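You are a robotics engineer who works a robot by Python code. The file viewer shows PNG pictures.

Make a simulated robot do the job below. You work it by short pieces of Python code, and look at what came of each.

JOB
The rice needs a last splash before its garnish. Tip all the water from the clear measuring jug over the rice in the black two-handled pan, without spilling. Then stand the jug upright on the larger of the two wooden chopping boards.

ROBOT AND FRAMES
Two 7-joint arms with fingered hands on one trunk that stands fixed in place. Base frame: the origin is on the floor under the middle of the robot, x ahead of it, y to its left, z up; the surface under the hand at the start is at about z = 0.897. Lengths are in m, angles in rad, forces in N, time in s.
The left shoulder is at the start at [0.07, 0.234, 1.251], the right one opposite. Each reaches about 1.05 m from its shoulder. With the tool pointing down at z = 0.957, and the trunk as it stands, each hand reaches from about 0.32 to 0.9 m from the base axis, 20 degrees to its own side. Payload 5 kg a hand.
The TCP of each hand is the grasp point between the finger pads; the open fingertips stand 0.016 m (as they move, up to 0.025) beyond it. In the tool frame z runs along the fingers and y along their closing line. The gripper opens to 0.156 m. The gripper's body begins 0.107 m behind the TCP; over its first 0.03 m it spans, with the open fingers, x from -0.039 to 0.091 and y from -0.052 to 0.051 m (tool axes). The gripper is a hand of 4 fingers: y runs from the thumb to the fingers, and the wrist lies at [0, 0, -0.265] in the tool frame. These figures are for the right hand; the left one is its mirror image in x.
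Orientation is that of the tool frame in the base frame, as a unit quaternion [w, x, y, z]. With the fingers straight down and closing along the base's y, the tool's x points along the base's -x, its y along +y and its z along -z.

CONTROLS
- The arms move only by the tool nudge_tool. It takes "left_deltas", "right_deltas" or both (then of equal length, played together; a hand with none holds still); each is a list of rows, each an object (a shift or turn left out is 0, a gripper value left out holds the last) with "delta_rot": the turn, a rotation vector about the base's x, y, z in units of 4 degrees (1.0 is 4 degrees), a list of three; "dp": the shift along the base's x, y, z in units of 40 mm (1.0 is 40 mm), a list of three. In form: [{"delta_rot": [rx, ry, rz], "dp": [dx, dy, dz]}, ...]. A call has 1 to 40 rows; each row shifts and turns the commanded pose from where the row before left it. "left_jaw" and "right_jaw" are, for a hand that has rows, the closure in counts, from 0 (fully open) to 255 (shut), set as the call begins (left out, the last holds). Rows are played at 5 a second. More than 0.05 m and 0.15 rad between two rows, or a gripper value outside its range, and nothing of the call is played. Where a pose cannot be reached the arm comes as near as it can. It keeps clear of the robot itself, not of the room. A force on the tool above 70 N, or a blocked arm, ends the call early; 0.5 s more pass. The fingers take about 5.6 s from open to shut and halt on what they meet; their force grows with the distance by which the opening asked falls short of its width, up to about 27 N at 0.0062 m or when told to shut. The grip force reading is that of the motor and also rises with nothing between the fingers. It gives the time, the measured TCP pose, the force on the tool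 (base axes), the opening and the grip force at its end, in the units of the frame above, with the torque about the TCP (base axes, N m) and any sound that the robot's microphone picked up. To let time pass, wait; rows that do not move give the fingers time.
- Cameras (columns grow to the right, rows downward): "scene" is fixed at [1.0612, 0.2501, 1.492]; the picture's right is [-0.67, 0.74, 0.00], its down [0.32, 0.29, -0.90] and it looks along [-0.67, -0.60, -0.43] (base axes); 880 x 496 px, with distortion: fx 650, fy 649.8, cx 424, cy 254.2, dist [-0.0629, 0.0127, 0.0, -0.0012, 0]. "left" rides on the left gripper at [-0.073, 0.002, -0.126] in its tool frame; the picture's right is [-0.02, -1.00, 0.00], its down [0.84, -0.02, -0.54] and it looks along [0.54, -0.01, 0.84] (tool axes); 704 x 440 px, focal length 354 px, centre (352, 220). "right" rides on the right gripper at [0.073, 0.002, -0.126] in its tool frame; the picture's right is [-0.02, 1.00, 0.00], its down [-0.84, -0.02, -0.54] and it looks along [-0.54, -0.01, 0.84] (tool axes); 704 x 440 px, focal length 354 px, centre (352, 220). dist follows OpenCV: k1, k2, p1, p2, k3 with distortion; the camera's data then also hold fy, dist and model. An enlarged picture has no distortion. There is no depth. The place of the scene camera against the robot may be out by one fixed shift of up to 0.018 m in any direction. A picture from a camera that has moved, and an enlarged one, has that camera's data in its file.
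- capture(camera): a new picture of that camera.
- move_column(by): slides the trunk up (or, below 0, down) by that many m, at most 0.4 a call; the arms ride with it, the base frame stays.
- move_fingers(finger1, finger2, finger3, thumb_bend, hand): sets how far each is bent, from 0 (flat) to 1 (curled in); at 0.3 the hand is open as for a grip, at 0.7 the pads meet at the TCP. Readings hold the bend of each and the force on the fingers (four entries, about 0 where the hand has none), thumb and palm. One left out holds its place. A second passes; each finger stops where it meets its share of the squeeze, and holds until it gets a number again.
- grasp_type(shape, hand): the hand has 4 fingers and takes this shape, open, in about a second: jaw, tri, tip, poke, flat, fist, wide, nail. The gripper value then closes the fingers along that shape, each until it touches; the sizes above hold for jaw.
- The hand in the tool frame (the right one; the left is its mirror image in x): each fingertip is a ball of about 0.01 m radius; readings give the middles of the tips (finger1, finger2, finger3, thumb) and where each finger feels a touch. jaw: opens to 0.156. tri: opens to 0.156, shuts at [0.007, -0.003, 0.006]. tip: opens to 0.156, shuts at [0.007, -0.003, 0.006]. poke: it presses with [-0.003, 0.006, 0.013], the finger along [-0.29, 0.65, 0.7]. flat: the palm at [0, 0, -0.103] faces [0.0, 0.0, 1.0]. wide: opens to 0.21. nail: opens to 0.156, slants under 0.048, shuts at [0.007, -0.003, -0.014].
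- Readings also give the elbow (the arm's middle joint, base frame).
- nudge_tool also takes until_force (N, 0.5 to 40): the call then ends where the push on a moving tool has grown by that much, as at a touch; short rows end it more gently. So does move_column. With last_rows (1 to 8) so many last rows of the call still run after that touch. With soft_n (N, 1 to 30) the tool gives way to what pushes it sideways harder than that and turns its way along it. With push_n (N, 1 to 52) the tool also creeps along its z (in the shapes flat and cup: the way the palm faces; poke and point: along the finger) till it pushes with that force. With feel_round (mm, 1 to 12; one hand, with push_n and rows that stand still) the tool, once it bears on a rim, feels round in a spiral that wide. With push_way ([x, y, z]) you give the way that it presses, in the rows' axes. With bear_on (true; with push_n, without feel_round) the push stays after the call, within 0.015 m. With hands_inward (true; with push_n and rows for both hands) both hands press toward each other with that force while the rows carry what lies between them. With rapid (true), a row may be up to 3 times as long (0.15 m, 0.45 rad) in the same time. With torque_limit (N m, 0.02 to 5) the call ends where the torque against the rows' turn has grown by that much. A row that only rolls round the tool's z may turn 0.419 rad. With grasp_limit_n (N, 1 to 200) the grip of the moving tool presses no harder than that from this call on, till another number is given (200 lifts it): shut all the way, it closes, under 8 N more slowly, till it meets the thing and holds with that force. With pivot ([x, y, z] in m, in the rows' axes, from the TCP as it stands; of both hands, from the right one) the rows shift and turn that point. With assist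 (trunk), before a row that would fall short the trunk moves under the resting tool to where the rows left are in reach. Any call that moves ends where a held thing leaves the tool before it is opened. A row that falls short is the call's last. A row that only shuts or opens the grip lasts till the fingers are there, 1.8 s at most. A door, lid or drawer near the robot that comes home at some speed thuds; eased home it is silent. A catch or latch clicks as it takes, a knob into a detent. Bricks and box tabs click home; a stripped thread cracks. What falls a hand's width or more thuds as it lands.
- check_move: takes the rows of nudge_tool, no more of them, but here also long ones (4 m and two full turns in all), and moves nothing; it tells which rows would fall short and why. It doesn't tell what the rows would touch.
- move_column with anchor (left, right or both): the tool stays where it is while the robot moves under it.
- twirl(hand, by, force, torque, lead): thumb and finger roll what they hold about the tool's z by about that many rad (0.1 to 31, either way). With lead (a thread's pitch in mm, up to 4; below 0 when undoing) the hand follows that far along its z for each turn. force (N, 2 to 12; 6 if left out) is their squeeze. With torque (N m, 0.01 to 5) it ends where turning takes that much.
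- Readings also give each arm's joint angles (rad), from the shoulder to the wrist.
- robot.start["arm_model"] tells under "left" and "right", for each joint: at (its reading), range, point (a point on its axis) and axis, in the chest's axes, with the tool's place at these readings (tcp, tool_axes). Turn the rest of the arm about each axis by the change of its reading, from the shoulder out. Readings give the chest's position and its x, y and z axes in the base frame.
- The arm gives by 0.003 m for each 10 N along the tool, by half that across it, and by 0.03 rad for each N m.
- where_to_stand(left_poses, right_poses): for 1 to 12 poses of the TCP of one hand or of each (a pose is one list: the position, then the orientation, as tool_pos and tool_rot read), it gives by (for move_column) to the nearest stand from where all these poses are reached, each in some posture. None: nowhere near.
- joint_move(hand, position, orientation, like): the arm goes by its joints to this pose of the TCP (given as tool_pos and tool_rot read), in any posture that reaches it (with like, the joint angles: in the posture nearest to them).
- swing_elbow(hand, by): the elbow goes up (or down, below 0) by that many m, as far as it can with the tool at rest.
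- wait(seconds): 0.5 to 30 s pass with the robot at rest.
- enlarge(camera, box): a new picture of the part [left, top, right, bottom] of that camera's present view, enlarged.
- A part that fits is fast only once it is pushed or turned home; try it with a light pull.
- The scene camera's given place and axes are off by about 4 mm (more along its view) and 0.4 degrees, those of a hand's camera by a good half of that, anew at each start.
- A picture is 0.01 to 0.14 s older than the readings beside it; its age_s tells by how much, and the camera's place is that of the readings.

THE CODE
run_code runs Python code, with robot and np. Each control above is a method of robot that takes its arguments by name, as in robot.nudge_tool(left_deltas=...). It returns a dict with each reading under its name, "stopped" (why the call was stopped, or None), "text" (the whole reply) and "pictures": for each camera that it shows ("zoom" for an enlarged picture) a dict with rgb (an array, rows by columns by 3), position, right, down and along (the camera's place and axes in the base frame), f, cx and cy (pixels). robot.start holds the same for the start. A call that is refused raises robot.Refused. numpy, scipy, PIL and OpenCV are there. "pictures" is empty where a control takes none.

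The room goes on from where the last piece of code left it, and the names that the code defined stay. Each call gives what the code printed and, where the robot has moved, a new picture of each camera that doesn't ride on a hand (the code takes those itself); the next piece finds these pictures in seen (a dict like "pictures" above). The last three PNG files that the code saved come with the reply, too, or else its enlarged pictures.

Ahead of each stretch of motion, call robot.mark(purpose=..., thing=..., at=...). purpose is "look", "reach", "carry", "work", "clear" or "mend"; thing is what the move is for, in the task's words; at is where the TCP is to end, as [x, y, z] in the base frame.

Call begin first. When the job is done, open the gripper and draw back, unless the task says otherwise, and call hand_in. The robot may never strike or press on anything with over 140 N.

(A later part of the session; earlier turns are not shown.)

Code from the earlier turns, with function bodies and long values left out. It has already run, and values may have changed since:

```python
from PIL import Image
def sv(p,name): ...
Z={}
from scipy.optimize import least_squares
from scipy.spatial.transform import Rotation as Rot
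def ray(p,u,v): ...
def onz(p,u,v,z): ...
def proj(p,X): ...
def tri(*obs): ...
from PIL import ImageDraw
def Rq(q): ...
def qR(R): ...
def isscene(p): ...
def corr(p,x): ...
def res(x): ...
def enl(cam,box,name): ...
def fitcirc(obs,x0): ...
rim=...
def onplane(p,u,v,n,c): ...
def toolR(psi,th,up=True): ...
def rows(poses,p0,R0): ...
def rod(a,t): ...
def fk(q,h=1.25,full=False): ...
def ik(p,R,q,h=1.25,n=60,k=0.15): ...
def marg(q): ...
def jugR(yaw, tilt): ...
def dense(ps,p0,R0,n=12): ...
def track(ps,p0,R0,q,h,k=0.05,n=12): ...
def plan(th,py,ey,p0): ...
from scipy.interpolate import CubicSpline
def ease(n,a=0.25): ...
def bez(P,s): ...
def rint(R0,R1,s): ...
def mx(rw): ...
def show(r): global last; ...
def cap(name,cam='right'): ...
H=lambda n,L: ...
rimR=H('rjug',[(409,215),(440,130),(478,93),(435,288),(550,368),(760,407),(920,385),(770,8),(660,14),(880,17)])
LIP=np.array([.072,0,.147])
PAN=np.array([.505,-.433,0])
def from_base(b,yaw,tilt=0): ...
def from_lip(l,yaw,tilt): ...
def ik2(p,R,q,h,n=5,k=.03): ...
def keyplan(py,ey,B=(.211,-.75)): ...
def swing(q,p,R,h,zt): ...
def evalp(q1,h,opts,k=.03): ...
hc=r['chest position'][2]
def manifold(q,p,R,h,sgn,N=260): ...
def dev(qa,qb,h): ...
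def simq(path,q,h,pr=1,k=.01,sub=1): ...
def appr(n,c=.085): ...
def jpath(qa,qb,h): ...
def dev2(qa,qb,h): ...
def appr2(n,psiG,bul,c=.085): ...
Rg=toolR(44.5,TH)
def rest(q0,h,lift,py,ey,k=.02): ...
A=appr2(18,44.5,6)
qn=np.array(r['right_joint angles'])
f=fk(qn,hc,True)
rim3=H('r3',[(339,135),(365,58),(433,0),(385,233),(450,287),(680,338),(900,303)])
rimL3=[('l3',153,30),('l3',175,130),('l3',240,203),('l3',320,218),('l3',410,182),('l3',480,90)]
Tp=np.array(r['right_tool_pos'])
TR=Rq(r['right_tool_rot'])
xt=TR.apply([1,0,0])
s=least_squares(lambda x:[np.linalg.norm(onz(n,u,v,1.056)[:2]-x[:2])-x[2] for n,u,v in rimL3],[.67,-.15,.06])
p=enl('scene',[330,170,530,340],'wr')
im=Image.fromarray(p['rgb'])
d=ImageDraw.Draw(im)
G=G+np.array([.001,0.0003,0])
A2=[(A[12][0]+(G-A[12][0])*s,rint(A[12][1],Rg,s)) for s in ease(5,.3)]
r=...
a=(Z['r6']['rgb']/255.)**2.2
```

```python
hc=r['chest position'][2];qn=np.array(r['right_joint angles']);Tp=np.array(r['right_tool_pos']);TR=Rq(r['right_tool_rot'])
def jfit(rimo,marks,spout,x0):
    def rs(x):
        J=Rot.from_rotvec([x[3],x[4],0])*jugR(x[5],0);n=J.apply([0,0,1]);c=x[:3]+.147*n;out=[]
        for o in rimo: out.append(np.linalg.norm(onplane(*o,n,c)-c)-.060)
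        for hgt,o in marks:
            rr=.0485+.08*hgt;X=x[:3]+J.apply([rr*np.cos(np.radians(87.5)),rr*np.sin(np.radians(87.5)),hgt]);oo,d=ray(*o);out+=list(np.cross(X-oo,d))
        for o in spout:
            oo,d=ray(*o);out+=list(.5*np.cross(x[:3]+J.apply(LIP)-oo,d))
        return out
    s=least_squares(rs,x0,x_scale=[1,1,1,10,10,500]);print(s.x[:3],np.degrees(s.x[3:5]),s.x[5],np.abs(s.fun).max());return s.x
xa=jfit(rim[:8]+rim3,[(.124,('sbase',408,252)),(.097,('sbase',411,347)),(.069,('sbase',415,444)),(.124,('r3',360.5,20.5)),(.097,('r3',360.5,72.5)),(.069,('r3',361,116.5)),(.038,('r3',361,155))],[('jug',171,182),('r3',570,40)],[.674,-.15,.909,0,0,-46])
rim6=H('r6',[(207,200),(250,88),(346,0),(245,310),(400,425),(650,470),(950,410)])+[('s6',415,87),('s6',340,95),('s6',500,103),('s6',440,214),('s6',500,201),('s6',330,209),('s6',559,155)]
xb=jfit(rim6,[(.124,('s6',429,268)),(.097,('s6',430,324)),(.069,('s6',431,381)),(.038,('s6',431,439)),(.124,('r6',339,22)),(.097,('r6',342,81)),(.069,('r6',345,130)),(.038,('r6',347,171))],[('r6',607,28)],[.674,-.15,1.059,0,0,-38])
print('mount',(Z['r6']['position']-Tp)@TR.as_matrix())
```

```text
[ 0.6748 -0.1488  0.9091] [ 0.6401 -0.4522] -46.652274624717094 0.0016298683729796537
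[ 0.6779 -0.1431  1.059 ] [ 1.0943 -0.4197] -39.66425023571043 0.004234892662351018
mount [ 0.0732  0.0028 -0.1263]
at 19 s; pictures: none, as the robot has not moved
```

```python
JB=np.array([.6772,-.1443,1.0593]);Y1=-39.5
Rel=jugR(Y1,0).inv()*TR;tj=jugR(Y1,0).inv().apply(Tp-JB)
ang=np.linspace(0,2*np.pi,48,endpoint=False)
JP=np.vstack([np.c_[(.0485+.08*z)*np.cos(ang),(.0485+.08*z)*np.sin(ang),np.full(48,z)] for z in np.linspace(0,.147,10)]+[LIP[None]]+[np.array([[-.1,0,z]]) for z in (.035,.08,.13)])
JPt=Rel.inv().apply(JP-tj)
HP=[];
for sx in (-.022,.022):
    for sy in (-1,1):
        K=np.array([[sx,sy*.072,.006],[sx,sy*.077,-.02],[sx,sy*.07,-.06],[sx,sy*.038,-.107]])
        for a,b in zip(K,K[1:]): HP+=[np.r_[a+(b-a)*s,.015] for s in (0,.33,.66)]
HP+=[[0,y,z,.042] for y in(-.015,.015) for z in(-.125,-.15)]+[[0,0,z,.042] for z in (-.19,-.22)]+[[0,0,-.265,.055],[.075,0,-.128,.024]];HP=np.array(HP)
def ab(a,b,z): return [(a+b)/2**.5,(a-b)/2**.5,z]
ang2=np.linspace(0,2*np.pi,150)
OB={'pan':np.vstack([np.c_[.505+.149*np.cos(ang2),-.433+.149*np.sin(ang2),np.full(150,.993)],[[x,y,1.008] for x in np.linspace(.45,.525,8) for y in(-.245,-.265)],[[x,y,1.008] for x in np.linspace(.485,.555,8) for y in(-.62,-.6)]]),
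'herbs':np.array([ab(a,b,.995) for a in np.linspace(-.27,-.15,10) for b in np.linspace(.67,.82,10)]),
'small':np.array([ab(a,b,.966) for a in np.linspace(-.295,-.14,14) for b in np.linspace(.445,.83,35)]),
'bag':np.array([ab(a,b,z) for a in np.linspace(-.35,-.17,12) for b in np.linspace(.81,.97,10) for z in (.97,1.0,1.03,1.06)])}
from scipy.spatial import cKDTree
KD={k:cKDTree(v) for k,v in OB.items()}
def clear(path,q,h,pr=2):
    for i,(p,R) in enumerate(path):
        q0=q;q,e=ik2(p,R,q,h,10,.01);f=fk(q,h,True);w=f[2][5];el=f[2][3]
        AP=np.array([np.r_[w-.07*f[3][5]+f[3][4]*-s,.05] for s in (0,.06,.12)]+[np.r_[w+(el-w)*s,.06] for s in (.4,.6,.8,1)])
        P=np.vstack([np.c_[p+R.apply(HP[:,:3]),HP[:,3]],AP]);Jw=p+R.apply(JPt)
        if i%pr==pr-1:
            cj=min((KD[k].query(Jw)[0].min(),k) for k in KD);ch=min(((KD[k].query(P[:,:3])[0]-P[:,3]).min(),k) for k in KD)
            print(i+1,np.round(p,3),np.round(q,2),round(e,3),'dq %.2f jug %.3f %s hand %.3f %s'%(np.abs(q-q0).max(),*cj,*ch))
    return q
sm=lambda s:(lambda t:t*t*(3-2*t))(np.clip(s,0,1))
PY=-50;dd=np.array([np.cos(np.radians(PY)),np.sin(np.radians(PY)),0]);L=PAN+.005*dd
lipz=lambda t:np.interp(t,[56,62,70,80,90,110],[1.085,1.068,1.05,1.038,1.036,1.04])
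Pe,Re=from_lip(L+[0,0,lipz(56)],PY,56)
C=[(bez([Tp,(Tp+Pe)/2+[0,0,.01],Pe],s),jugR(Y1+(PY-Y1)*s,56*np.clip((s-.3)/.7,0,1)**1.6)*Rel) for s in ease(22,.35)]
tl=list(np.linspace(56,66,6)[1:])+list(np.linspace(66,90,21)[1:])+[92,95,98,101,104,106,107]+[107]*6
PO=[from_lip(L+[0,0,lipz(t)],PY,t) for t in tl]
rwC=rows(C,Tp,TR);rwP=rows(PO,*C[-1]);print(mx(rwC),mx(rwP),len(rwP))
q=clear(C,qn,hc);qP=clear(PO,q,hc,3)
for ey in (-100,-108,-118):
    kp=keyplan(PY,ey)[5:]
    print(ey,robot.check_move(right_deltas=rows(C[1::2]+PO[3:32:4]+dense(kp,*PO[-1],4),Tp,TR))['text'].split('\n')[0])
```

```text
(np.float64(0.019555398345144734), np.float64(0.10487678687569074)) (np.float64(0.005359797624469072), np.float64(0.05235987755983016)) 38
2 [ 0.668 -0.156  1.143] [-0.09  0.69 -0.2   2.1   1.1  -0.65  1.11] 0.0 dq 0.02 jug 0.136 pan hand 0.148 pan
4 [ 0.652 -0.171  1.142] [-0.17  0.72 -0.15  2.14  1.13 -0.63  1.09] 0.0 dq 0.04 jug 0.116 pan hand 0.142 pan
6 [ 0.628 -0.194  1.14 ] [-0.29  0.75 -0.06  2.2   1.17 -0.6   1.07] 0.0 dq 0.07 jug 0.087 pan hand 0.131 pan
8 [ 0.601 -0.22   1.137] [-0.44  0.78  0.07  2.25  1.25 -0.57  1.01] 0.0 dq 0.08 jug 0.058 pan hand 0.118 pan
10 [ 0.573 -0.247  1.133] [-0.58  0.78  0.21  2.29  1.4  -0.59  0.96] 0.0 dq 0.08 jug 0.043 pan hand 0.099 pan
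12 [ 0.545 -0.274  1.129] [-0.68  0.75  0.35  2.29  1.58 -0.67  0.92] 0.0 dq 0.09 jug 0.044 pan hand 0.086 pan
14 [ 0.517 -0.301  1.124] [-0.74  0.7   0.48  2.26  1.74 -0.79  0.93] 0.0 dq 0.08 jug 0.035 pan hand 0.086 pan
16 [ 0.489 -0.327  1.119] [-0.78  0.66  0.57  2.2   1.9  -0.93  0.99] 0.0 dq 0.07 jug 0.030 pan hand 0.094 pan
18 [ 0.466 -0.35   1.114] [-0.79  0.64  0.63  2.12  2.02 -1.05  1.07] 0.0 dq 0.06 jug 0.036 pan hand 0.093 pan
20 [ 0.45  -0.365  1.11 ] [-0.79  0.63  0.66  2.06  2.1  -1.13  1.13] 0.0 dq 0.04 jug 0.036 pan hand 0.079 pan
22 [ 0.444 -0.371  1.109] [-0.79  0.63  0.67  2.04  2.12 -1.17  1.16] 0.0 dq 0.01 jug 0.035 pan hand 0.071 pan
3 [ 0.446 -0.373  1.101] [-0.75  0.65  0.64  1.97  2.16 -1.2   1.21] 0.0 dq 0.02 jug 0.030 pan hand 0.062 pan
6 [ 0.448 -0.376  1.097] [-0.72  0.66  0.61  1.92  2.19 -1.24  1.26] 0.0 dq 0.01 jug 0.030 pan hand 0.057 pan
9 [ 0.45  -0.378  1.095] [-0.69  0.67  0.6   1.88  2.21 -1.26  1.3 ] 0.0 dq 0.01 jug 0.031 pan hand 0.054 pan
12 [ 0.452 -0.38   1.096] [-0.67  0.67  0.59  1.85  2.23 -1.29  1.35] 0.0 dq 0.01 jug 0.035 pan hand 0.054 pan
15 [ 0.454 -0.383  1.097] [-0.65  0.68  0.58  1.82  2.26 -1.31  1.39] 0.0 dq 0.01 jug 0.040 pan hand 0.053 pan
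18 [ 0.456 -0.386  1.099] [-0.62  0.69  0.57  1.79  2.28 -1.33  1.44] 0.0 dq 0.02 jug 0.047 pan hand 0.054 pan
21 [ 0.459 -0.389  1.103] [-0.6   0.69  0.56  1.76  2.3  -1.36  1.49] 0.0 dq 0.02 jug 0.055 pan hand 0.056 pan
24 [ 0.462 -0.392  1.106] [-0.58  0.7   0.55  1.73  2.32 -1.38  1.53] 0.0 dq 0.02 jug 0.064 pan hand 0.058 pan
27 [ 0.467 -0.398  1.113] [-0.55  0.71  0.54  1.69  2.36 -1.41  1.62] 0.0 dq 0.04 jug 0.081 pan hand 0.064 pan
30 [ 0.475 -0.408  1.123] [-0.5   0.73  0.52  1.61  2.43 -1.44  1.74] 0.0 dq 0.04 jug 0.104 pan hand 0.068 bag
33 [ 0.478 -0.411  1.126] [-0.48  0.73  0.51  1.59  2.44 -1.46  1.79] 0.0 dq 0.00 jug 0.112 pan hand 0.063 bag
36 [ 0.478 -0.411  1.126] [-0.48  0.73  0.51  1.59  2.43 -1.46  1.79] 0.0 dq 0.00 jug 0.112 pan hand 0.063 bag
-100 every row is in reach
-108 every row is in reach
-118 every row is in reach
at 19 s; pictures: scene
```

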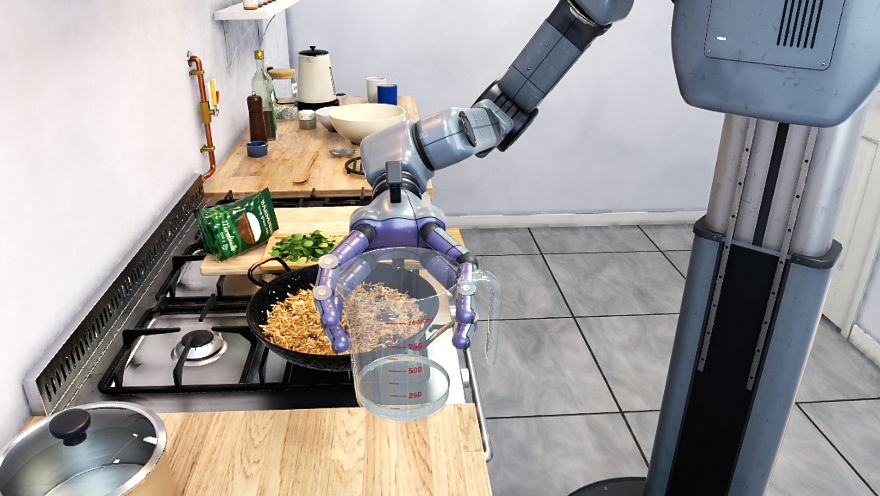

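```python
robot.mark(purpose='carry',thing='clear measuring jug',at=[float(a) for a in C[-1][0]])
r=robot.nudge_tool(right_deltas=rwC);show(r);print(C[-1][0])
cap('r7');enl('scene',[220,190,520,390],'s7')
```

```text
stopped None
time 23.6
right_tool_pos [0.4446, -0.3684, 1.1079]
right_tool_rot [-0.502, 0.804, -0.028, 0.318]
right_wrist_force [-0.4, -0.5, -3.2]
right_torque [-0.05, -0.02, 0.02]
right_finger_gap 0.109
right_grip_force 21.3
right_shape jaw
right_bend [0.4, 0.44, 0.43, 0.42]
right_finger forces [21.8, 20.7, 19.9, 0.0, 21.9, 0.0]
right_fingertips [[0.0217, 0.068, 0.0057], [-0.0219, 0.0606, 0.006], [-0.0221, -0.063, 0.0066], [0.0219, -0.0655, 0.0059]]
right_touch [[0.0219, 0.0616, 0.003], [-0.0217, 0.0551, 0.0089], [-0.0212, -0.057, 0.0065], [0.0218, -0.0594, -0.0028]]
right_joint angles [-0.796, 0.635, 0.667, 2.035, 2.133, -1.164, 1.148]
right_elbow [-0.1066, -0.4588, 1.2796]
right joints allow a turn about the tool's z of [2.094, -4.189]
chest position [0.0006, -0.0013, 1.4886]
[ 0.444  -0.3708  1.1088]
at 24 s; pictures: scene, r7.png, s7.png
```

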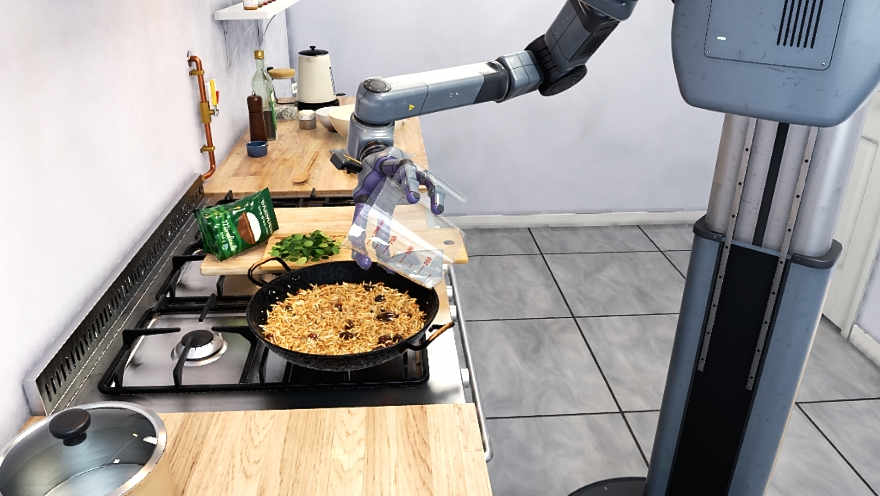

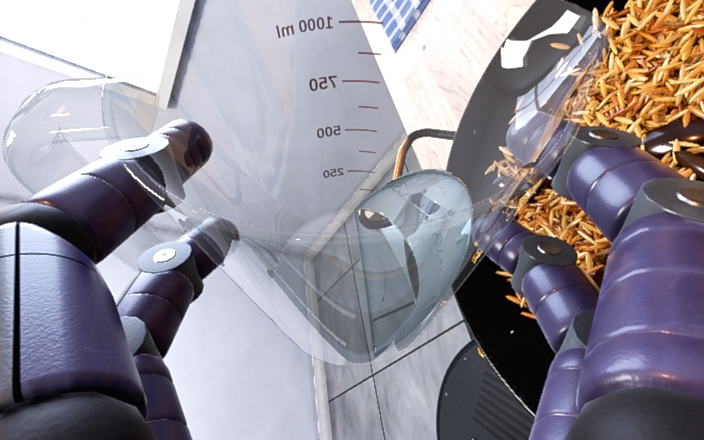

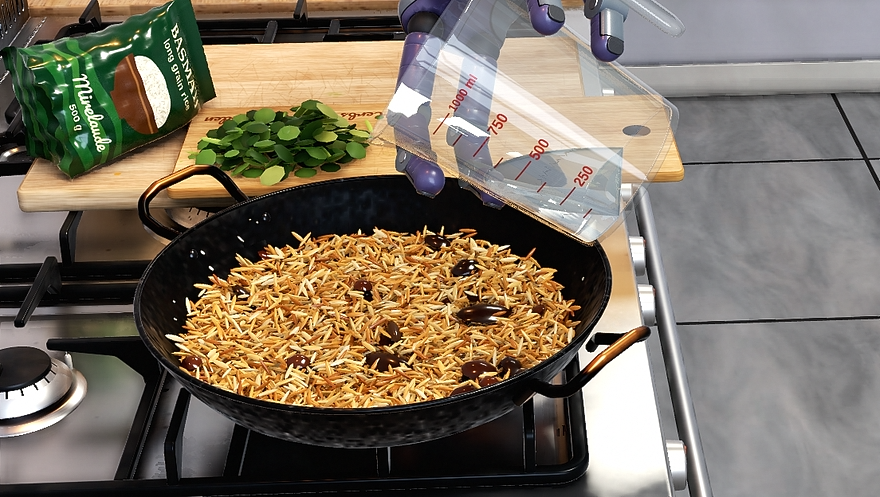

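```python
lp,e=tri(('s7',371,138),('r7',607,28));print('lip',lp,e)
if np.linalg.norm(lp[:2]-PAN[:2])<.025:
    robot.mark(purpose='work',thing='water from the clear measuring jug over the rice in the black two-handled pan',at=[float(a) for a in PO[-1][0]])
    r=robot.nudge_tool(right_deltas=rwP+[{'dp':[0,0,0]}]*2);show(r);print([k for k in r if not k.startswith(('left','right'))])
    cap('r8');enl('scene',[220,140,520,390],'s8');enl('scene',[310,170,470,300],'s8b')
```

```text
lip [ 0.5012 -0.4399  1.085 ] [0.0029, 0.0029]
stopped None
time 31.7
right_tool_pos [0.4778, -0.4117, 1.125]
right_tool_rot [0.711, -0.647, 0.27, -0.053]
right_wrist_force [-0.6, 0.7, -1.9]
right_mean force [0.06, 0.17, -1.58]
right_torque [-0.02, -0.02, -0.02]
right_finger_gap 0.109
right_grip_force 21.9
right_shape jaw
right_bend [0.4, 0.44, 0.43, 0.42]
right_finger forces [21.6, 20.6, 19.9, 0.0, 21.9, 0.0]
right_fingertips [[0.0217, 0.068, 0.0057], [-0.0219, 0.0606, 0.006], [-0.0221, -0.063, 0.0066], [0.0219, -0.0655, 0.0059]]
right_touch [[0.0211, 0.0622, 0.0032], [-0.0214, 0.0548, 0.0085], [-0.021, -0.0577, 0.0065], [0.0212, -0.0591, -0.0025]]
right_joint angles [-0.503, 0.771, 0.496, 1.588, 2.484, -1.443, 1.77]
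right_elbow [-0.02, -0.4931, 1.2618]
right joints allow a turn about the tool's z of [1.396, -5.061]
chest position [-0.0008, -0.0004, 1.4872]
['stopped', 'text', 'time', 'trunk travel left (down, up)', 'chest position', 'chest axes', 'pictures']
at 32 s; pictures: scene, r8.png, s8.png, s8b.png
```

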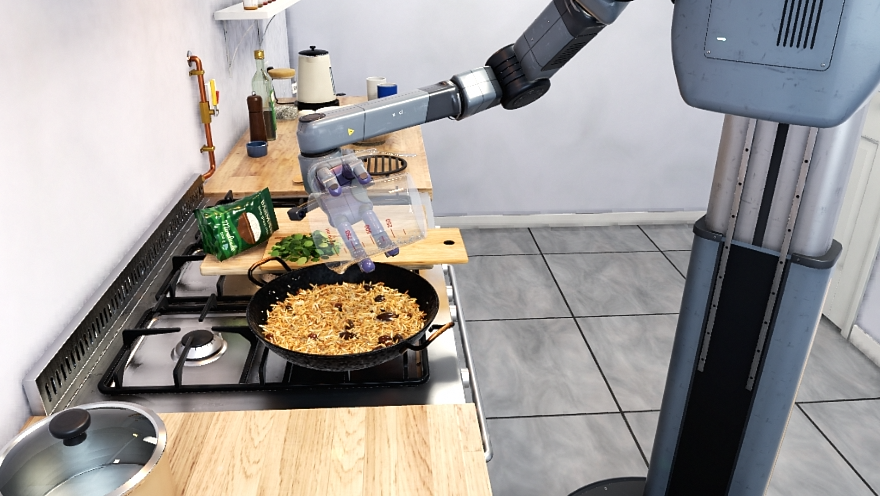

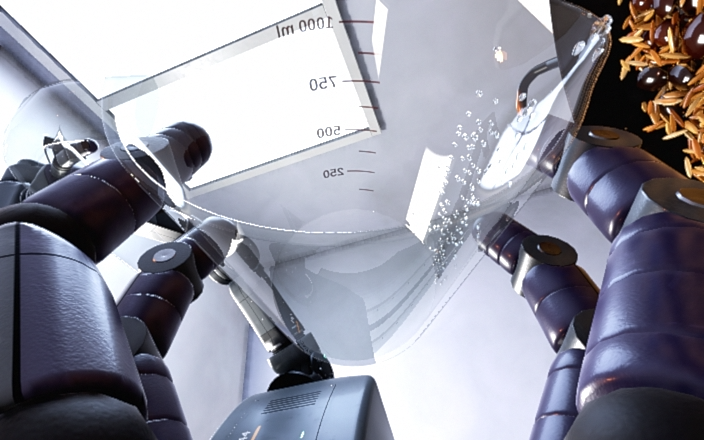

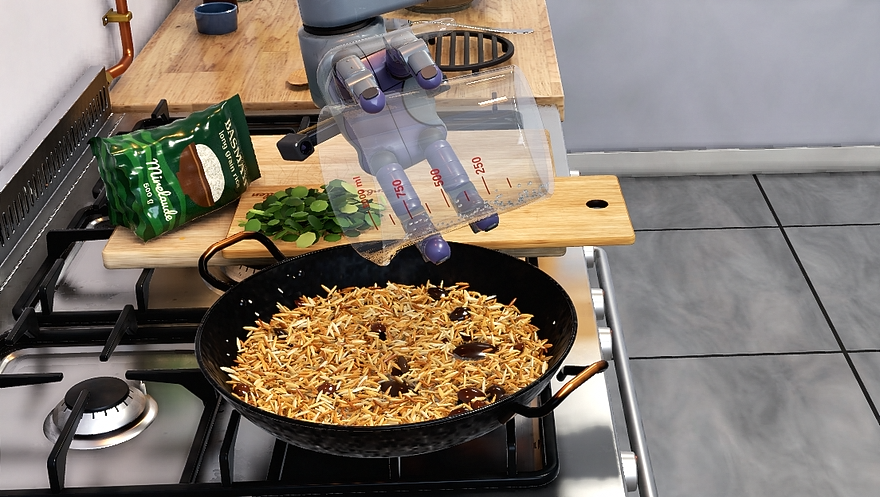

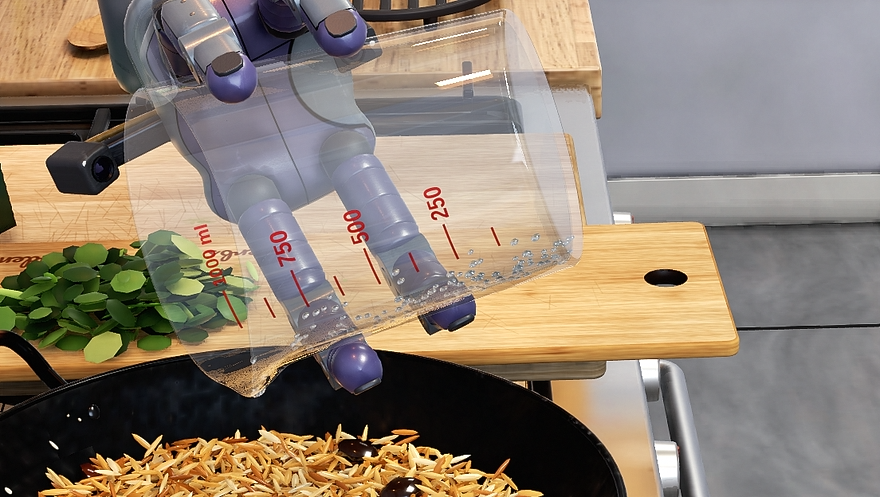

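```python
from scipy.interpolate import PchipInterpolator
qn=np.array(r['right_joint angles']);EY=-108;B=np.array(ab(-.381,.67,.953));print(B)
keys=[(0,PO[-1][0],PY,107),(.13,from_lip(L+[0,0,1.062],PY,80)[0],PY,80),(.27,np.array([.45,-.425,1.132]),PY-1,50),(.5,np.array([.40,-.545,1.132]),-63,14),(.72,np.array([.305,-.655,1.122]),-84,0),(.9,from_base(B+[.025,.022,.06],-102)[0],-102,0),(1,from_base(B+[0,0,.03],EY)[0],EY,0)]
ks=[k[0] for k in keys];fp=CubicSpline(ks,[k[1] for k in keys],bc_type='natural');fa=PchipInterpolator(ks,[k[2:] for k in keys])
D=[(fp(s),jugR(*fa(s))*Rel) for s in ease(30,.2)]
rwD=rows(D,*PO[-1]);print(mx(rwD));qD=clear(D,qn,hc)
pf,Rf=from_base(B,EY);zf=Rf.apply([0,0,1])
E=[(pf,Rf)]+[(bez([pf,pf-.06*zf,pf-.12*zf+[0,0,.05]],s),Rf) for s in np.linspace(.125,1,8)]
clear(E,qD,hc,1)
print(robot.check_move(right_deltas=rwD+rows(E,*D[-1]))['text'])
```

```text
[ 0.2044 -0.7432  0.953 ]
(np.float64(0.026251689430138555), np.float64(0.15188298430089178))
2 [ 0.473 -0.405  1.124] [-0.53  0.75  0.52  1.63  2.44 -1.42  1.72] 0.0 dq 0.03 jug 0.103 pan hand 0.072 bag
4 [ 0.463 -0.39   1.121] [-0.6   0.71  0.57  1.75  2.36 -1.37  1.59] 0.0 dq 0.07 jug 0.083 pan hand 0.069 pan
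6 [ 0.454 -0.386  1.122] [-0.67  0.66  0.64  1.88  2.24 -1.32  1.42] 0.0 dq 0.09 jug 0.063 pan hand 0.072 pan
8 [ 0.452 -0.407  1.128] [-0.71  0.62  0.72  1.97  2.12 -1.28  1.24] 0.0 dq 0.09 jug 0.067 pan hand 0.083 pan
10 [ 0.447 -0.442  1.134] [-0.74  0.57  0.81  2.01  2.03 -1.26  1.06] 0.0 dq 0.09 jug 0.074 pan hand 0.085 pan
12 [ 0.434 -0.482  1.135] [-0.77  0.48  0.89  2.05  1.95 -1.22  0.87] 0.0 dq 0.09 jug 0.062 pan hand 0.080 pan
14 [ 0.413 -0.524  1.133] [-0.79  0.37  0.97  2.08  1.89 -1.17  0.71] 0.0 dq 0.08 jug 0.047 pan hand 0.083 pan
16 [ 0.386 -0.566  1.131] [-0.8   0.28  1.03  2.09  1.85 -1.13  0.59] 0.0 dq 0.05 jug 0.045 herbs hand 0.072 bag
18 [ 0.354 -0.606  1.128] [-0.81  0.18  1.1   2.11  1.81 -1.07  0.51] 0.0 dq 0.05 jug 0.046 herbs hand 0.070 bag
20 [ 0.317 -0.644  1.124] [-0.82  0.09  1.15  2.11  1.77 -1.01  0.47] 0.0 dq 0.04 jug 0.044 herbs hand 0.074 bag
22 [ 0.278 -0.678  1.118] [-0.82  0.03  1.2   2.1   1.75 -0.96  0.48] 0.0 dq 0.03 jug 0.039 herbs hand 0.083 bag
24 [ 0.241 -0.706  1.107] [-0.82 -0.03  1.23  2.09  1.71 -0.89  0.51] 0.0 dq 0.03 jug 0.029 herbs hand 0.083 herbs
26 [ 0.215 -0.727  1.09 ] [-0.8  -0.07  1.24  2.06  1.67 -0.83  0.52] 0.0 dq 0.02 jug 0.041 herbs hand 0.071 herbs
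28 [ 0.202 -0.738  1.074] [-0.78 -0.08  1.24  2.02  1.65 -0.8   0.51] 0.0 dq 0.02 jug 0.040 small hand 0.064 herbs
30 [ 0.198 -0.742  1.067] [-0.76 -0.09  1.24  2.01  1.64 -0.79  0.5 ] 0.0 dq 0.00 jug 0.041 small hand 0.062 herbs
1 [ 0.198 -0.742  1.037] [-0.73 -0.08  1.23  1.94  1.66 -0.79  0.43] 0.0 dq 0.07 jug 0.022 small hand 0.039 small
2 [ 0.185 -0.736  1.044] [-0.75 -0.11  1.25  1.96  1.68 -0.81  0.42] 0.0 dq 0.02 jug 0.029 small hand 0.047 small
3 [ 0.172 -0.731  1.052] [-0.76 -0.13  1.27  1.99  1.7  -0.83  0.41] 0.0 dq 0.02 jug 0.037 small hand 0.056 small
4 [ 0.16  -0.725  1.061] [-0.78 -0.16  1.29  2.01  1.72 -0.85  0.41] 0.0 dq 0.02 jug 0.048 small hand 0.067 small
5 [ 0.147 -0.719  1.072] [-0.8  -0.18  1.32  2.04  1.74 -0.87  0.41] 0.0 dq 0.03 jug 0.060 small hand 0.079 small
6 [ 0.134 -0.713  1.085] [-0.82 -0.21  1.35  2.06  1.77 -0.9   0.41] 0.0 dq 0.03 jug 0.071 small hand 0.093 small
7 [ 0.122 -0.708  1.099] [-0.84 -0.23  1.38  2.09  1.79 -0.92  0.42] 0.0 dq 0.03 jug 0.083 small hand 0.108 small
8 [ 0.109 -0.702  1.115] [-0.86 -0.26  1.41  2.12  1.82 -0.94  0.43] 0.0 dq 0.03 jug 0.097 small hand 0.124 small
9 [ 0.096 -0.696  1.132] [-0.88 -0.28  1.45  2.15  1.85 -0.97  0.44] 0.0 dq 0.04 jug 0.113 small hand 0.142 small
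every row is in reach
right fingertips at the last pose, as now bent (base frame): [[0.08, -0.764, 1.151], [0.067, -0.75, 1.11], [0.118, -0.637, 1.111], [0.134, -0.643, 1.151]]
at 32 s; pictures: scene
```

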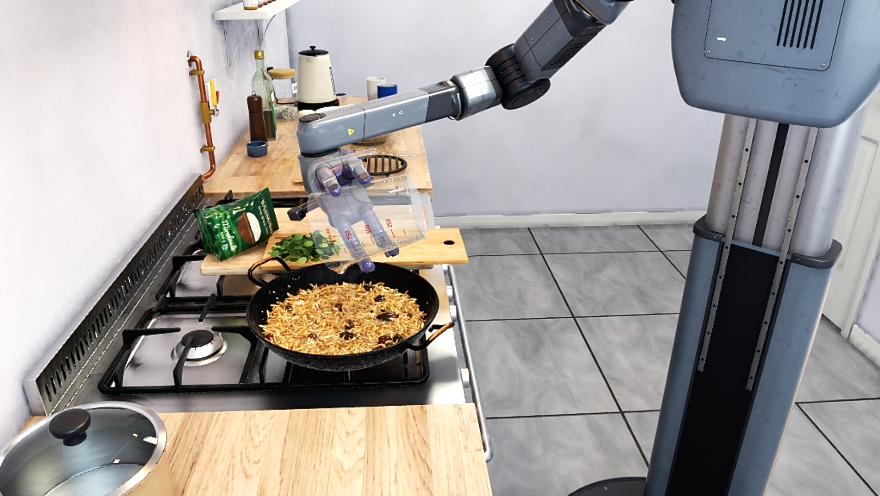

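```python
r=robot.wait(seconds=1.0);print(r['right_mean force'] if 'right_mean force' in r else r['right_wrist_force']);cap('r9')
keys[4]=(.72,np.array([.305,-.655,1.13]),-84,0);keys[5]=(.9,from_base(B+[.022,.02,.068],-102)[0],-102,0)
fp=CubicSpline(ks,[k[1] for k in keys],bc_type='natural')
D=[(fp(s),jugR(*fa(s))*Rel) for s in ease(34,.2)];rwD=rows(D,*PO[-1]);print(mx(rwD))
ck=robot.check_move(right_deltas=rwD)['text'];print(ck)
if ck.startswith('every'):
    robot.mark(purpose='carry',thing='jug to the larger wooden chopping board',at=[float(a) for a in pf])
    r=robot.nudge_tool(right_deltas=rwD);show(r);print(D[-1][0],np.degrees((Rq(r['right_tool_rot'])*D[-1][1].inv()).as_rotvec()))
    cap('r10');enl('scene',[230,110,490,290],'s10')
    Tp=np.array(r['right_tool_pos']);TR=Rq(r['right_tool_rot']);bc=Tp-(TR*Rel.inv()).apply(tj);print('base',bc)
    for n in ('r10','s10'):
        im=Image.fromarray(Z[n]['rgb']);d=ImageDraw.Draw(im)
        for z,c in ((.953,'red'),(bc[2],'blue')):
            for u,v in proj(n,np.c_[bc[0]+.0485*np.cos(ang),bc[1]+.0485*np.sin(ang),np.full(48,z)]): d.ellipse([u-1,v-1,u+1,v+1],fill=c)
        im.save(n+'.png')
```

```text
[-0.05, -0.18, -1.75]
(np.float64(0.023810152084602902), np.float64(0.13442477237233968))
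every row is in reach
right fingertips at the last pose, as now bent (base frame): [[0.181, -0.809, 1.085], [0.169, -0.796, 1.045], [0.22, -0.683, 1.045], [0.236, -0.688, 1.086]]
stopped None
time 39.9
right_tool_pos [0.1972, -0.7421, 1.0664]
right_tool_rot [0.115, 0.812, -0.176, 0.544]
right_wrist_force [0.0, -0.2, -1.4]
right_torque [-0.01, 0.01, 0.01]
right_finger_gap 0.1086
right_grip_force 22.1
right_shape jaw
right_bend [0.4, 0.44, 0.43, 0.42]
right_finger forces [21.3, 20.8, 20.5, 0.0, 22.4, 0.1]
right_fingertips [[0.0217, 0.068, 0.0057], [-0.0219, 0.0606, 0.006], [-0.0221, -0.063, 0.0066], [0.0219, -0.0655, 0.0059]]
right_touch [[0.0223, 0.0621, 0.003], [-0.0216, 0.0543, 0.0078], [-0.0208, -0.0569, 0.0074], [0.022, -0.059, -0.0047]]
right_joint angles [-0.778, -0.08, 1.234, 2.012, 1.646, -0.784, 0.508]
right_elbow [-0.1668, -0.2371, 1.2278]
right joints allow a turn about the tool's z of [2.618, -3.491]
chest position [-0.0009, -0.0002, 1.4877]
[ 0.1976 -0.7419  1.0671] [0.2219 0.2426 0.0709]
base [ 0.2036 -0.743   0.9823]
at 40 s; pictures: scene, r9.png, r10.png, s10.png
```

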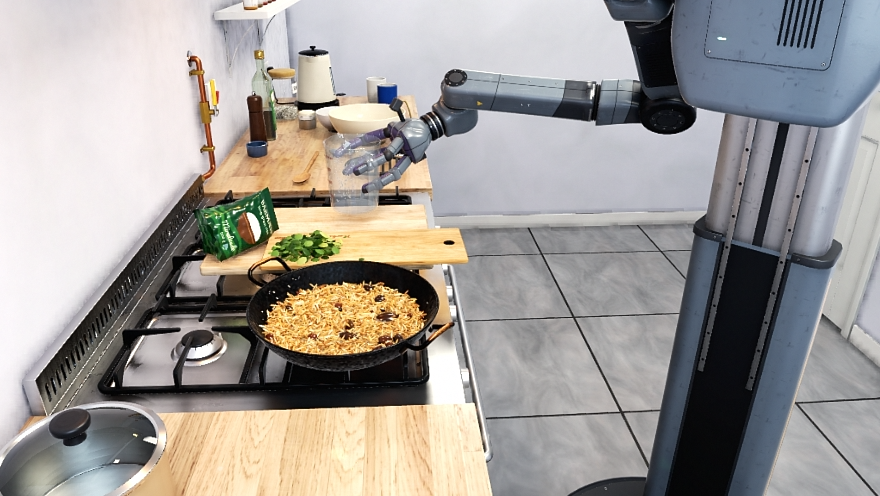

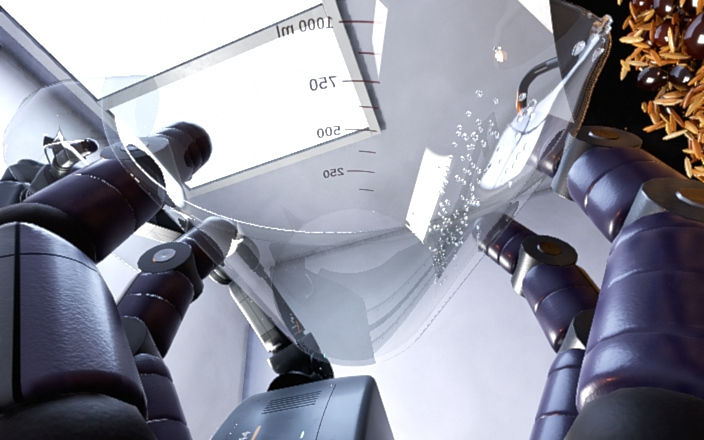

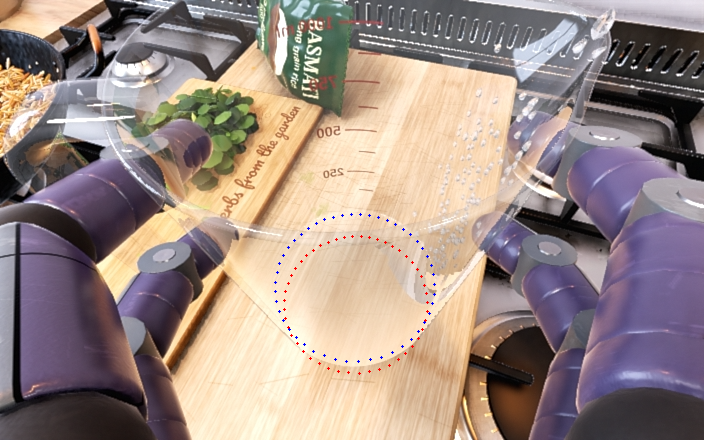

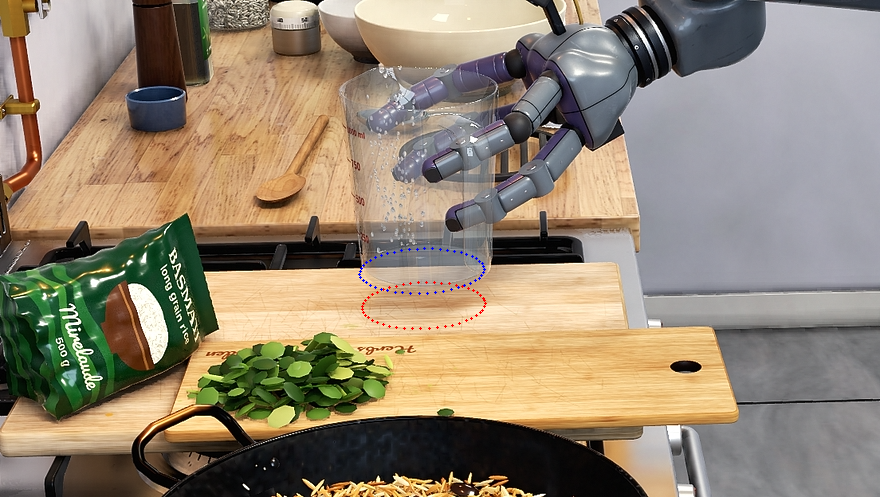

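```python
rw=[{'dp':[0,0,-.1]}]*5+[{'dp':[0,0,-.04]}]*14
r=robot.nudge_tool(right_deltas=rw,until_force=3);show(r);print({k:r[k] for k in r if not k.startswith(('left','right','pic','text'))})
cap('r11');enl('scene',[290,120,440,250],'s11')
```

```text
stopped stopped in row 12 (right hand): the force on the tool changed by as much as was asked; the commanded pose now lies on the row's line, as far along as the tool got
time 42.9
right_tool_pos [0.1969, -0.7413, 1.0399]
right_tool_rot [0.115, 0.813, -0.175, 0.543]
right_wrist_force [0.1, 0.0, 0.8]
right_torque [-0.03, 0.06, 0.04]
right_finger_gap 0.1085
right_grip_force 22.1
right_shape jaw
right_bend [0.4, 0.44, 0.43, 0.42]
right_finger forces [21.6, 21.0, 20.7, 0.1, 22.4, 0.1]
right_fingertips [[0.0217, 0.068, 0.0057], [-0.0219, 0.0606, 0.006], [-0.0221, -0.063, 0.0066], [0.0219, -0.0655, 0.0059]]
right_touch [[0.022, 0.0609, 0.0031], [-0.0212, 0.0551, 0.0079], [-0.021, -0.0567, 0.0074], [0.0212, -0.0593, -0.0038]]
right_joint angles [-0.747, -0.079, 1.22, 1.955, 1.656, -0.784, 0.445]
right_elbow [-0.1628, -0.237, 1.2211]
right joints allow a turn about the tool's z of [2.793, -3.316]
chest position [-0.001, -0.0, 1.4877]
{'stopped': "stopped in row 12 (right hand): the force on the tool changed by as much as was asked; the commanded pose now lies on the row's line, as far along as the tool got", 'time': 42.9, 'trunk travel left (down, up)': [-0.873, 0.067], 'chest position': [-0.001, -0.0, 1.4877], 'chest axes': [[1.0, 0.0, -0.0001], [0.0, 1.0, 0.0001], [0.0001, -0.0001, 1.0]], 'stopped in row 12 (right hand)': "the force on the tool changed by as much as was asked; the commanded pose now lies on the row's line, as far along as the tool got"}
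at 43 s; pictures: scene, r11.png, s11.png
```

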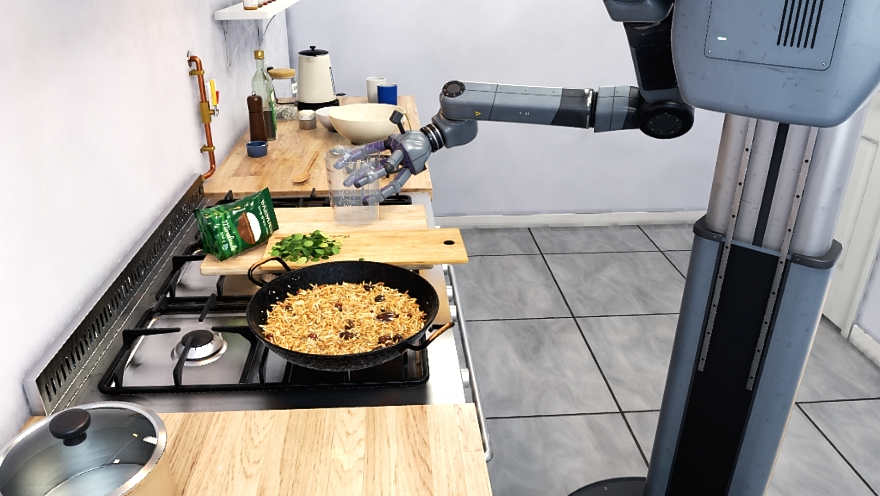

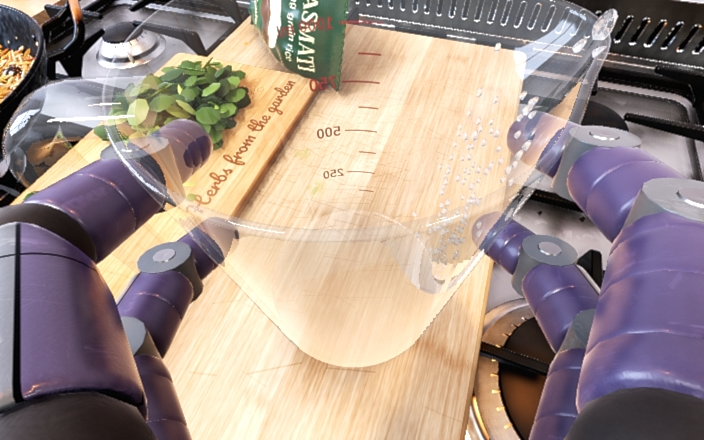

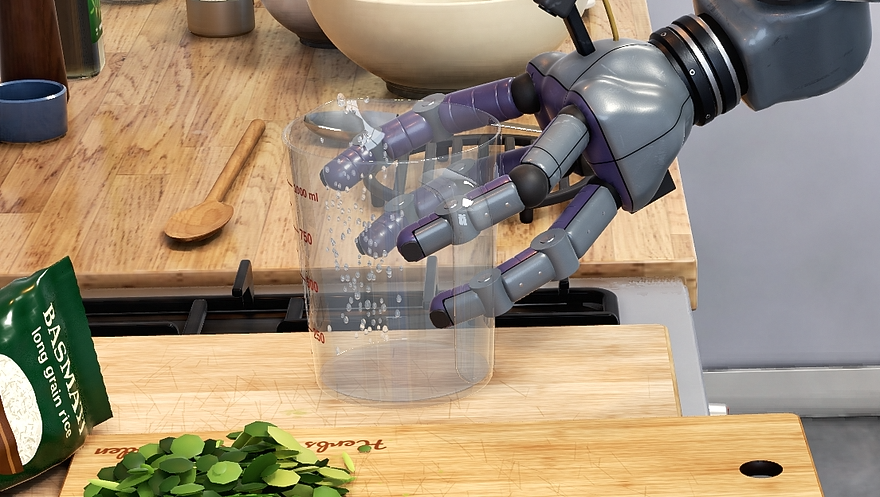

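```python
Tp=np.array(r['right_tool_pos']);TR=Rq(r['right_tool_rot']);zf=TR.apply([0,0,1]);yf=TR.apply([0,1,0])
P1=Tp-.06*zf+.001*yf;P2=Tp-.13*zf+[0,0,.05]
W1=[(Tp+(P1-Tp)*s,TR) for s in (.05,.16,.32,.52,.75,1)];W2=[(bez([P1,P1-.04*zf,P2],s),TR) for s in (.18,.38,.58,.77,.92,1)]
print(robot.check_move(right_deltas=rows(W1+W2,Tp,TR))['text'])
robot.mark(purpose='clear',thing='clear measuring jug',at=[float(a) for a in P2])
r=robot.nudge_tool(right_deltas=[{'dp':[0,0,0]}],right_jaw=53);print(r['right_finger_gap'],r['right_finger forces'],r['right_fingertips'])
if max(r['right_finger forces'])<.6:
    r=robot.nudge_tool(right_deltas=rows(W1,Tp,TR));print(r['right_finger forces'],r['right_wrist_force'])
    if max(r['right_finger forces'])<.6:
        r=robot.nudge_tool(right_deltas=rows(W2,*W1[-1]),right_jaw=0)
show(r);print([k for k in r if not k.startswith(('left','right'))]);cap('r12');enl('scene',[270,110,450,260],'s12');enl('scene',[150,220,500,430],'s13')
```

```text
every row is in reach
right fingertips at the last pose, as now bent (base frame): [[0.072, -0.76, 1.158], [0.06, -0.747, 1.117], [0.111, -0.634, 1.118], [0.127, -0.639, 1.158]]
0.1236 [0.1, 0.0, 0.1, 0.0, 0.0, 0.0] [[0.0214, 0.0722, 0.0062], [-0.0215, 0.0707, 0.0052], [-0.0222, -0.0708, 0.0066], [0.0222, -0.0723, 0.0062]]
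[0.0, 0.1, 0.0, 0.0, 0.0, 0.0] [0.4, -0.1, 0.2]
stopped None
time 47.4
right_tool_pos [0.0882, -0.6926, 1.1394]
right_tool_rot [0.114, 0.812, -0.175, 0.545]
right_wrist_force [-0.2, 0.2, -0.5]
right_torque [-0.01, 0.02, 0.02]
right_finger_gap 0.1558
right_grip_force 0.0
right_shape jaw
right_bend [0.3, 0.3, 0.3, 0.3]
right_finger forces [0.0, 0.0, 0.0, 0.1, 0.0, 0.1]
right_fingertips [[0.0215, 0.0874, 0.0063], [-0.0217, 0.088, 0.0061], [-0.0217, -0.087, 0.0053], [0.0213, -0.0884, 0.0071]]
right_joint angles [-1.04, -0.264, 1.386, 2.154, 1.993, -0.878, 0.398]
right_elbow [-0.2288, -0.1711, 1.3044]
right joints allow a turn about the tool's z of [2.618, -0.175]
chest position [0.0003, -0.0003, 1.4872]
['stopped', 'text', 'time', 'trunk travel left (down, up)', 'chest position', 'chest axes', 'pictures']
at 47 s; pictures: scene, r12.png, s12.png, s13.png
```

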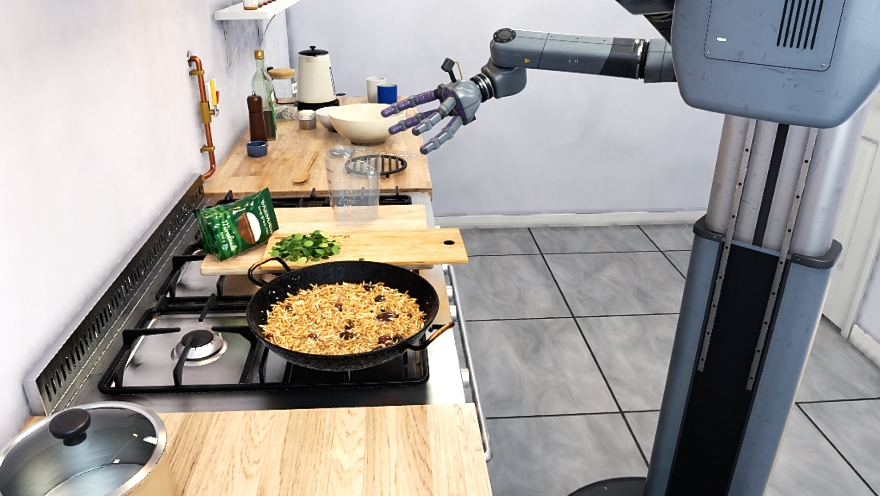

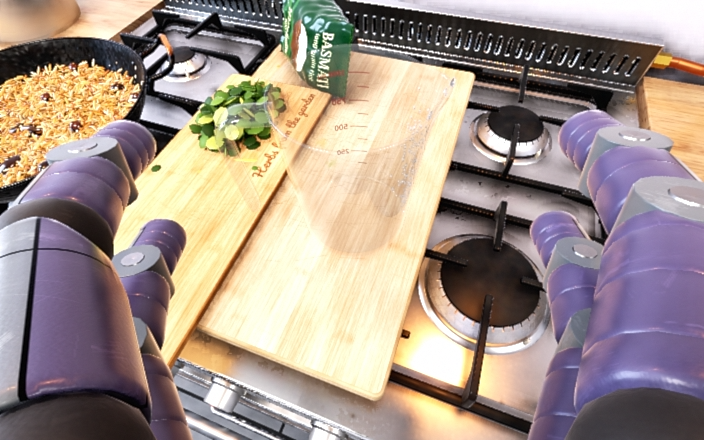

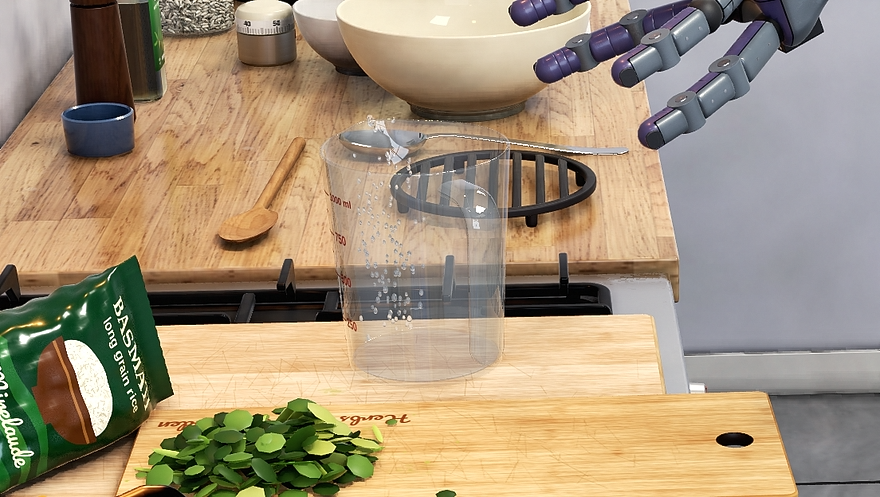

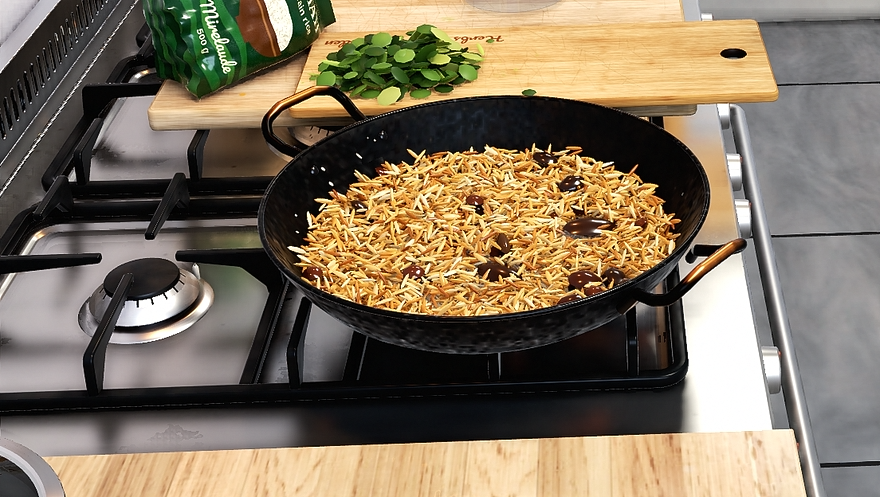

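```python
a=Z['scene']['rgb'][180:440,130:500];b=seen['scene']['rgb'][180:440,130:500]
Image.fromarray(np.hstack([a,b])).resize((1850,650),Image.LANCZOS).save('cmp.png')
a=Z['scene']['rgb'][385:420,180:250];b=seen['scene']['rgb'][385:420,180:250]
Image.fromarray(np.hstack([a,b])).resize((1400,350),Image.LANCZOS).save('cmp2.png')
```

```text
at 47 s; pictures: cmp.png, cmp2.png
```

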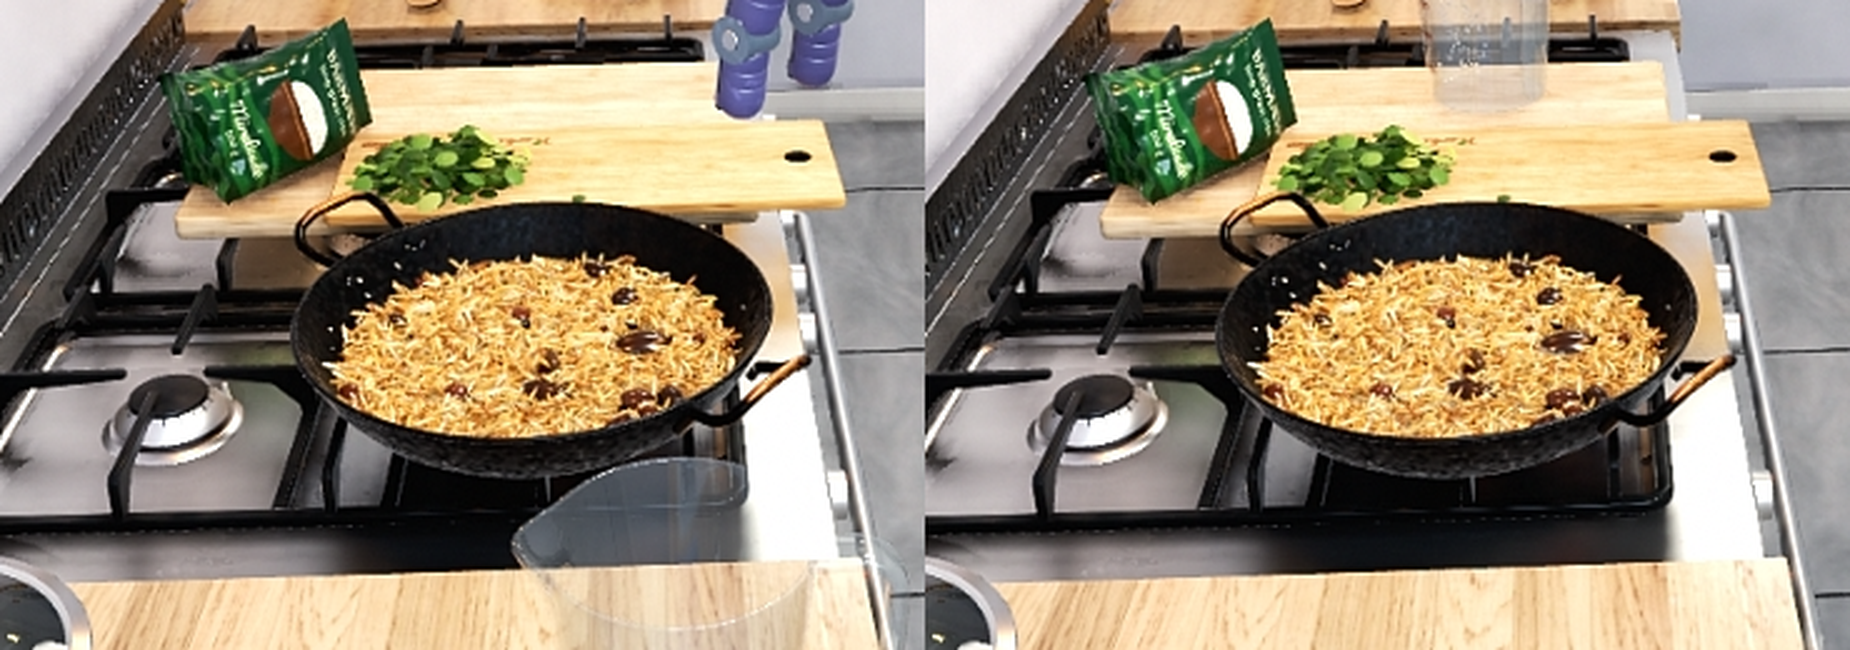

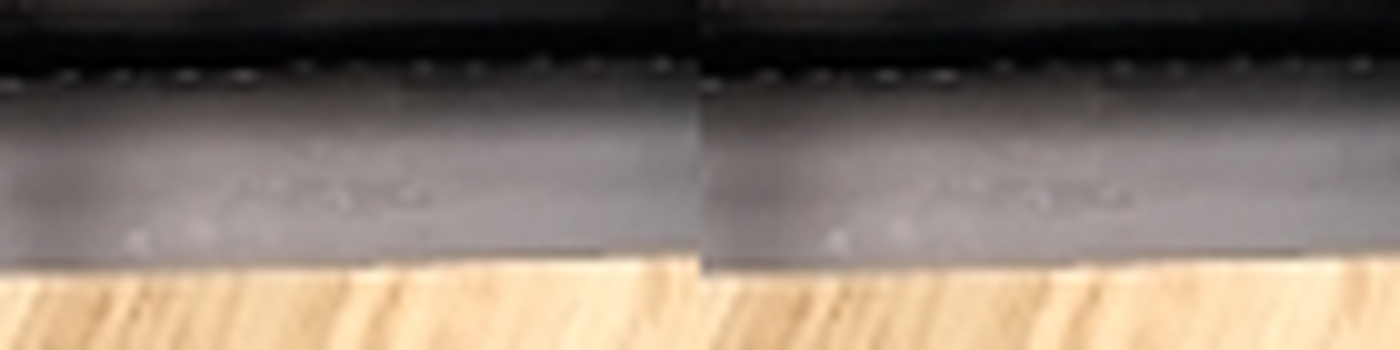

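Request:
hand_in()

```text
Handed in.
```

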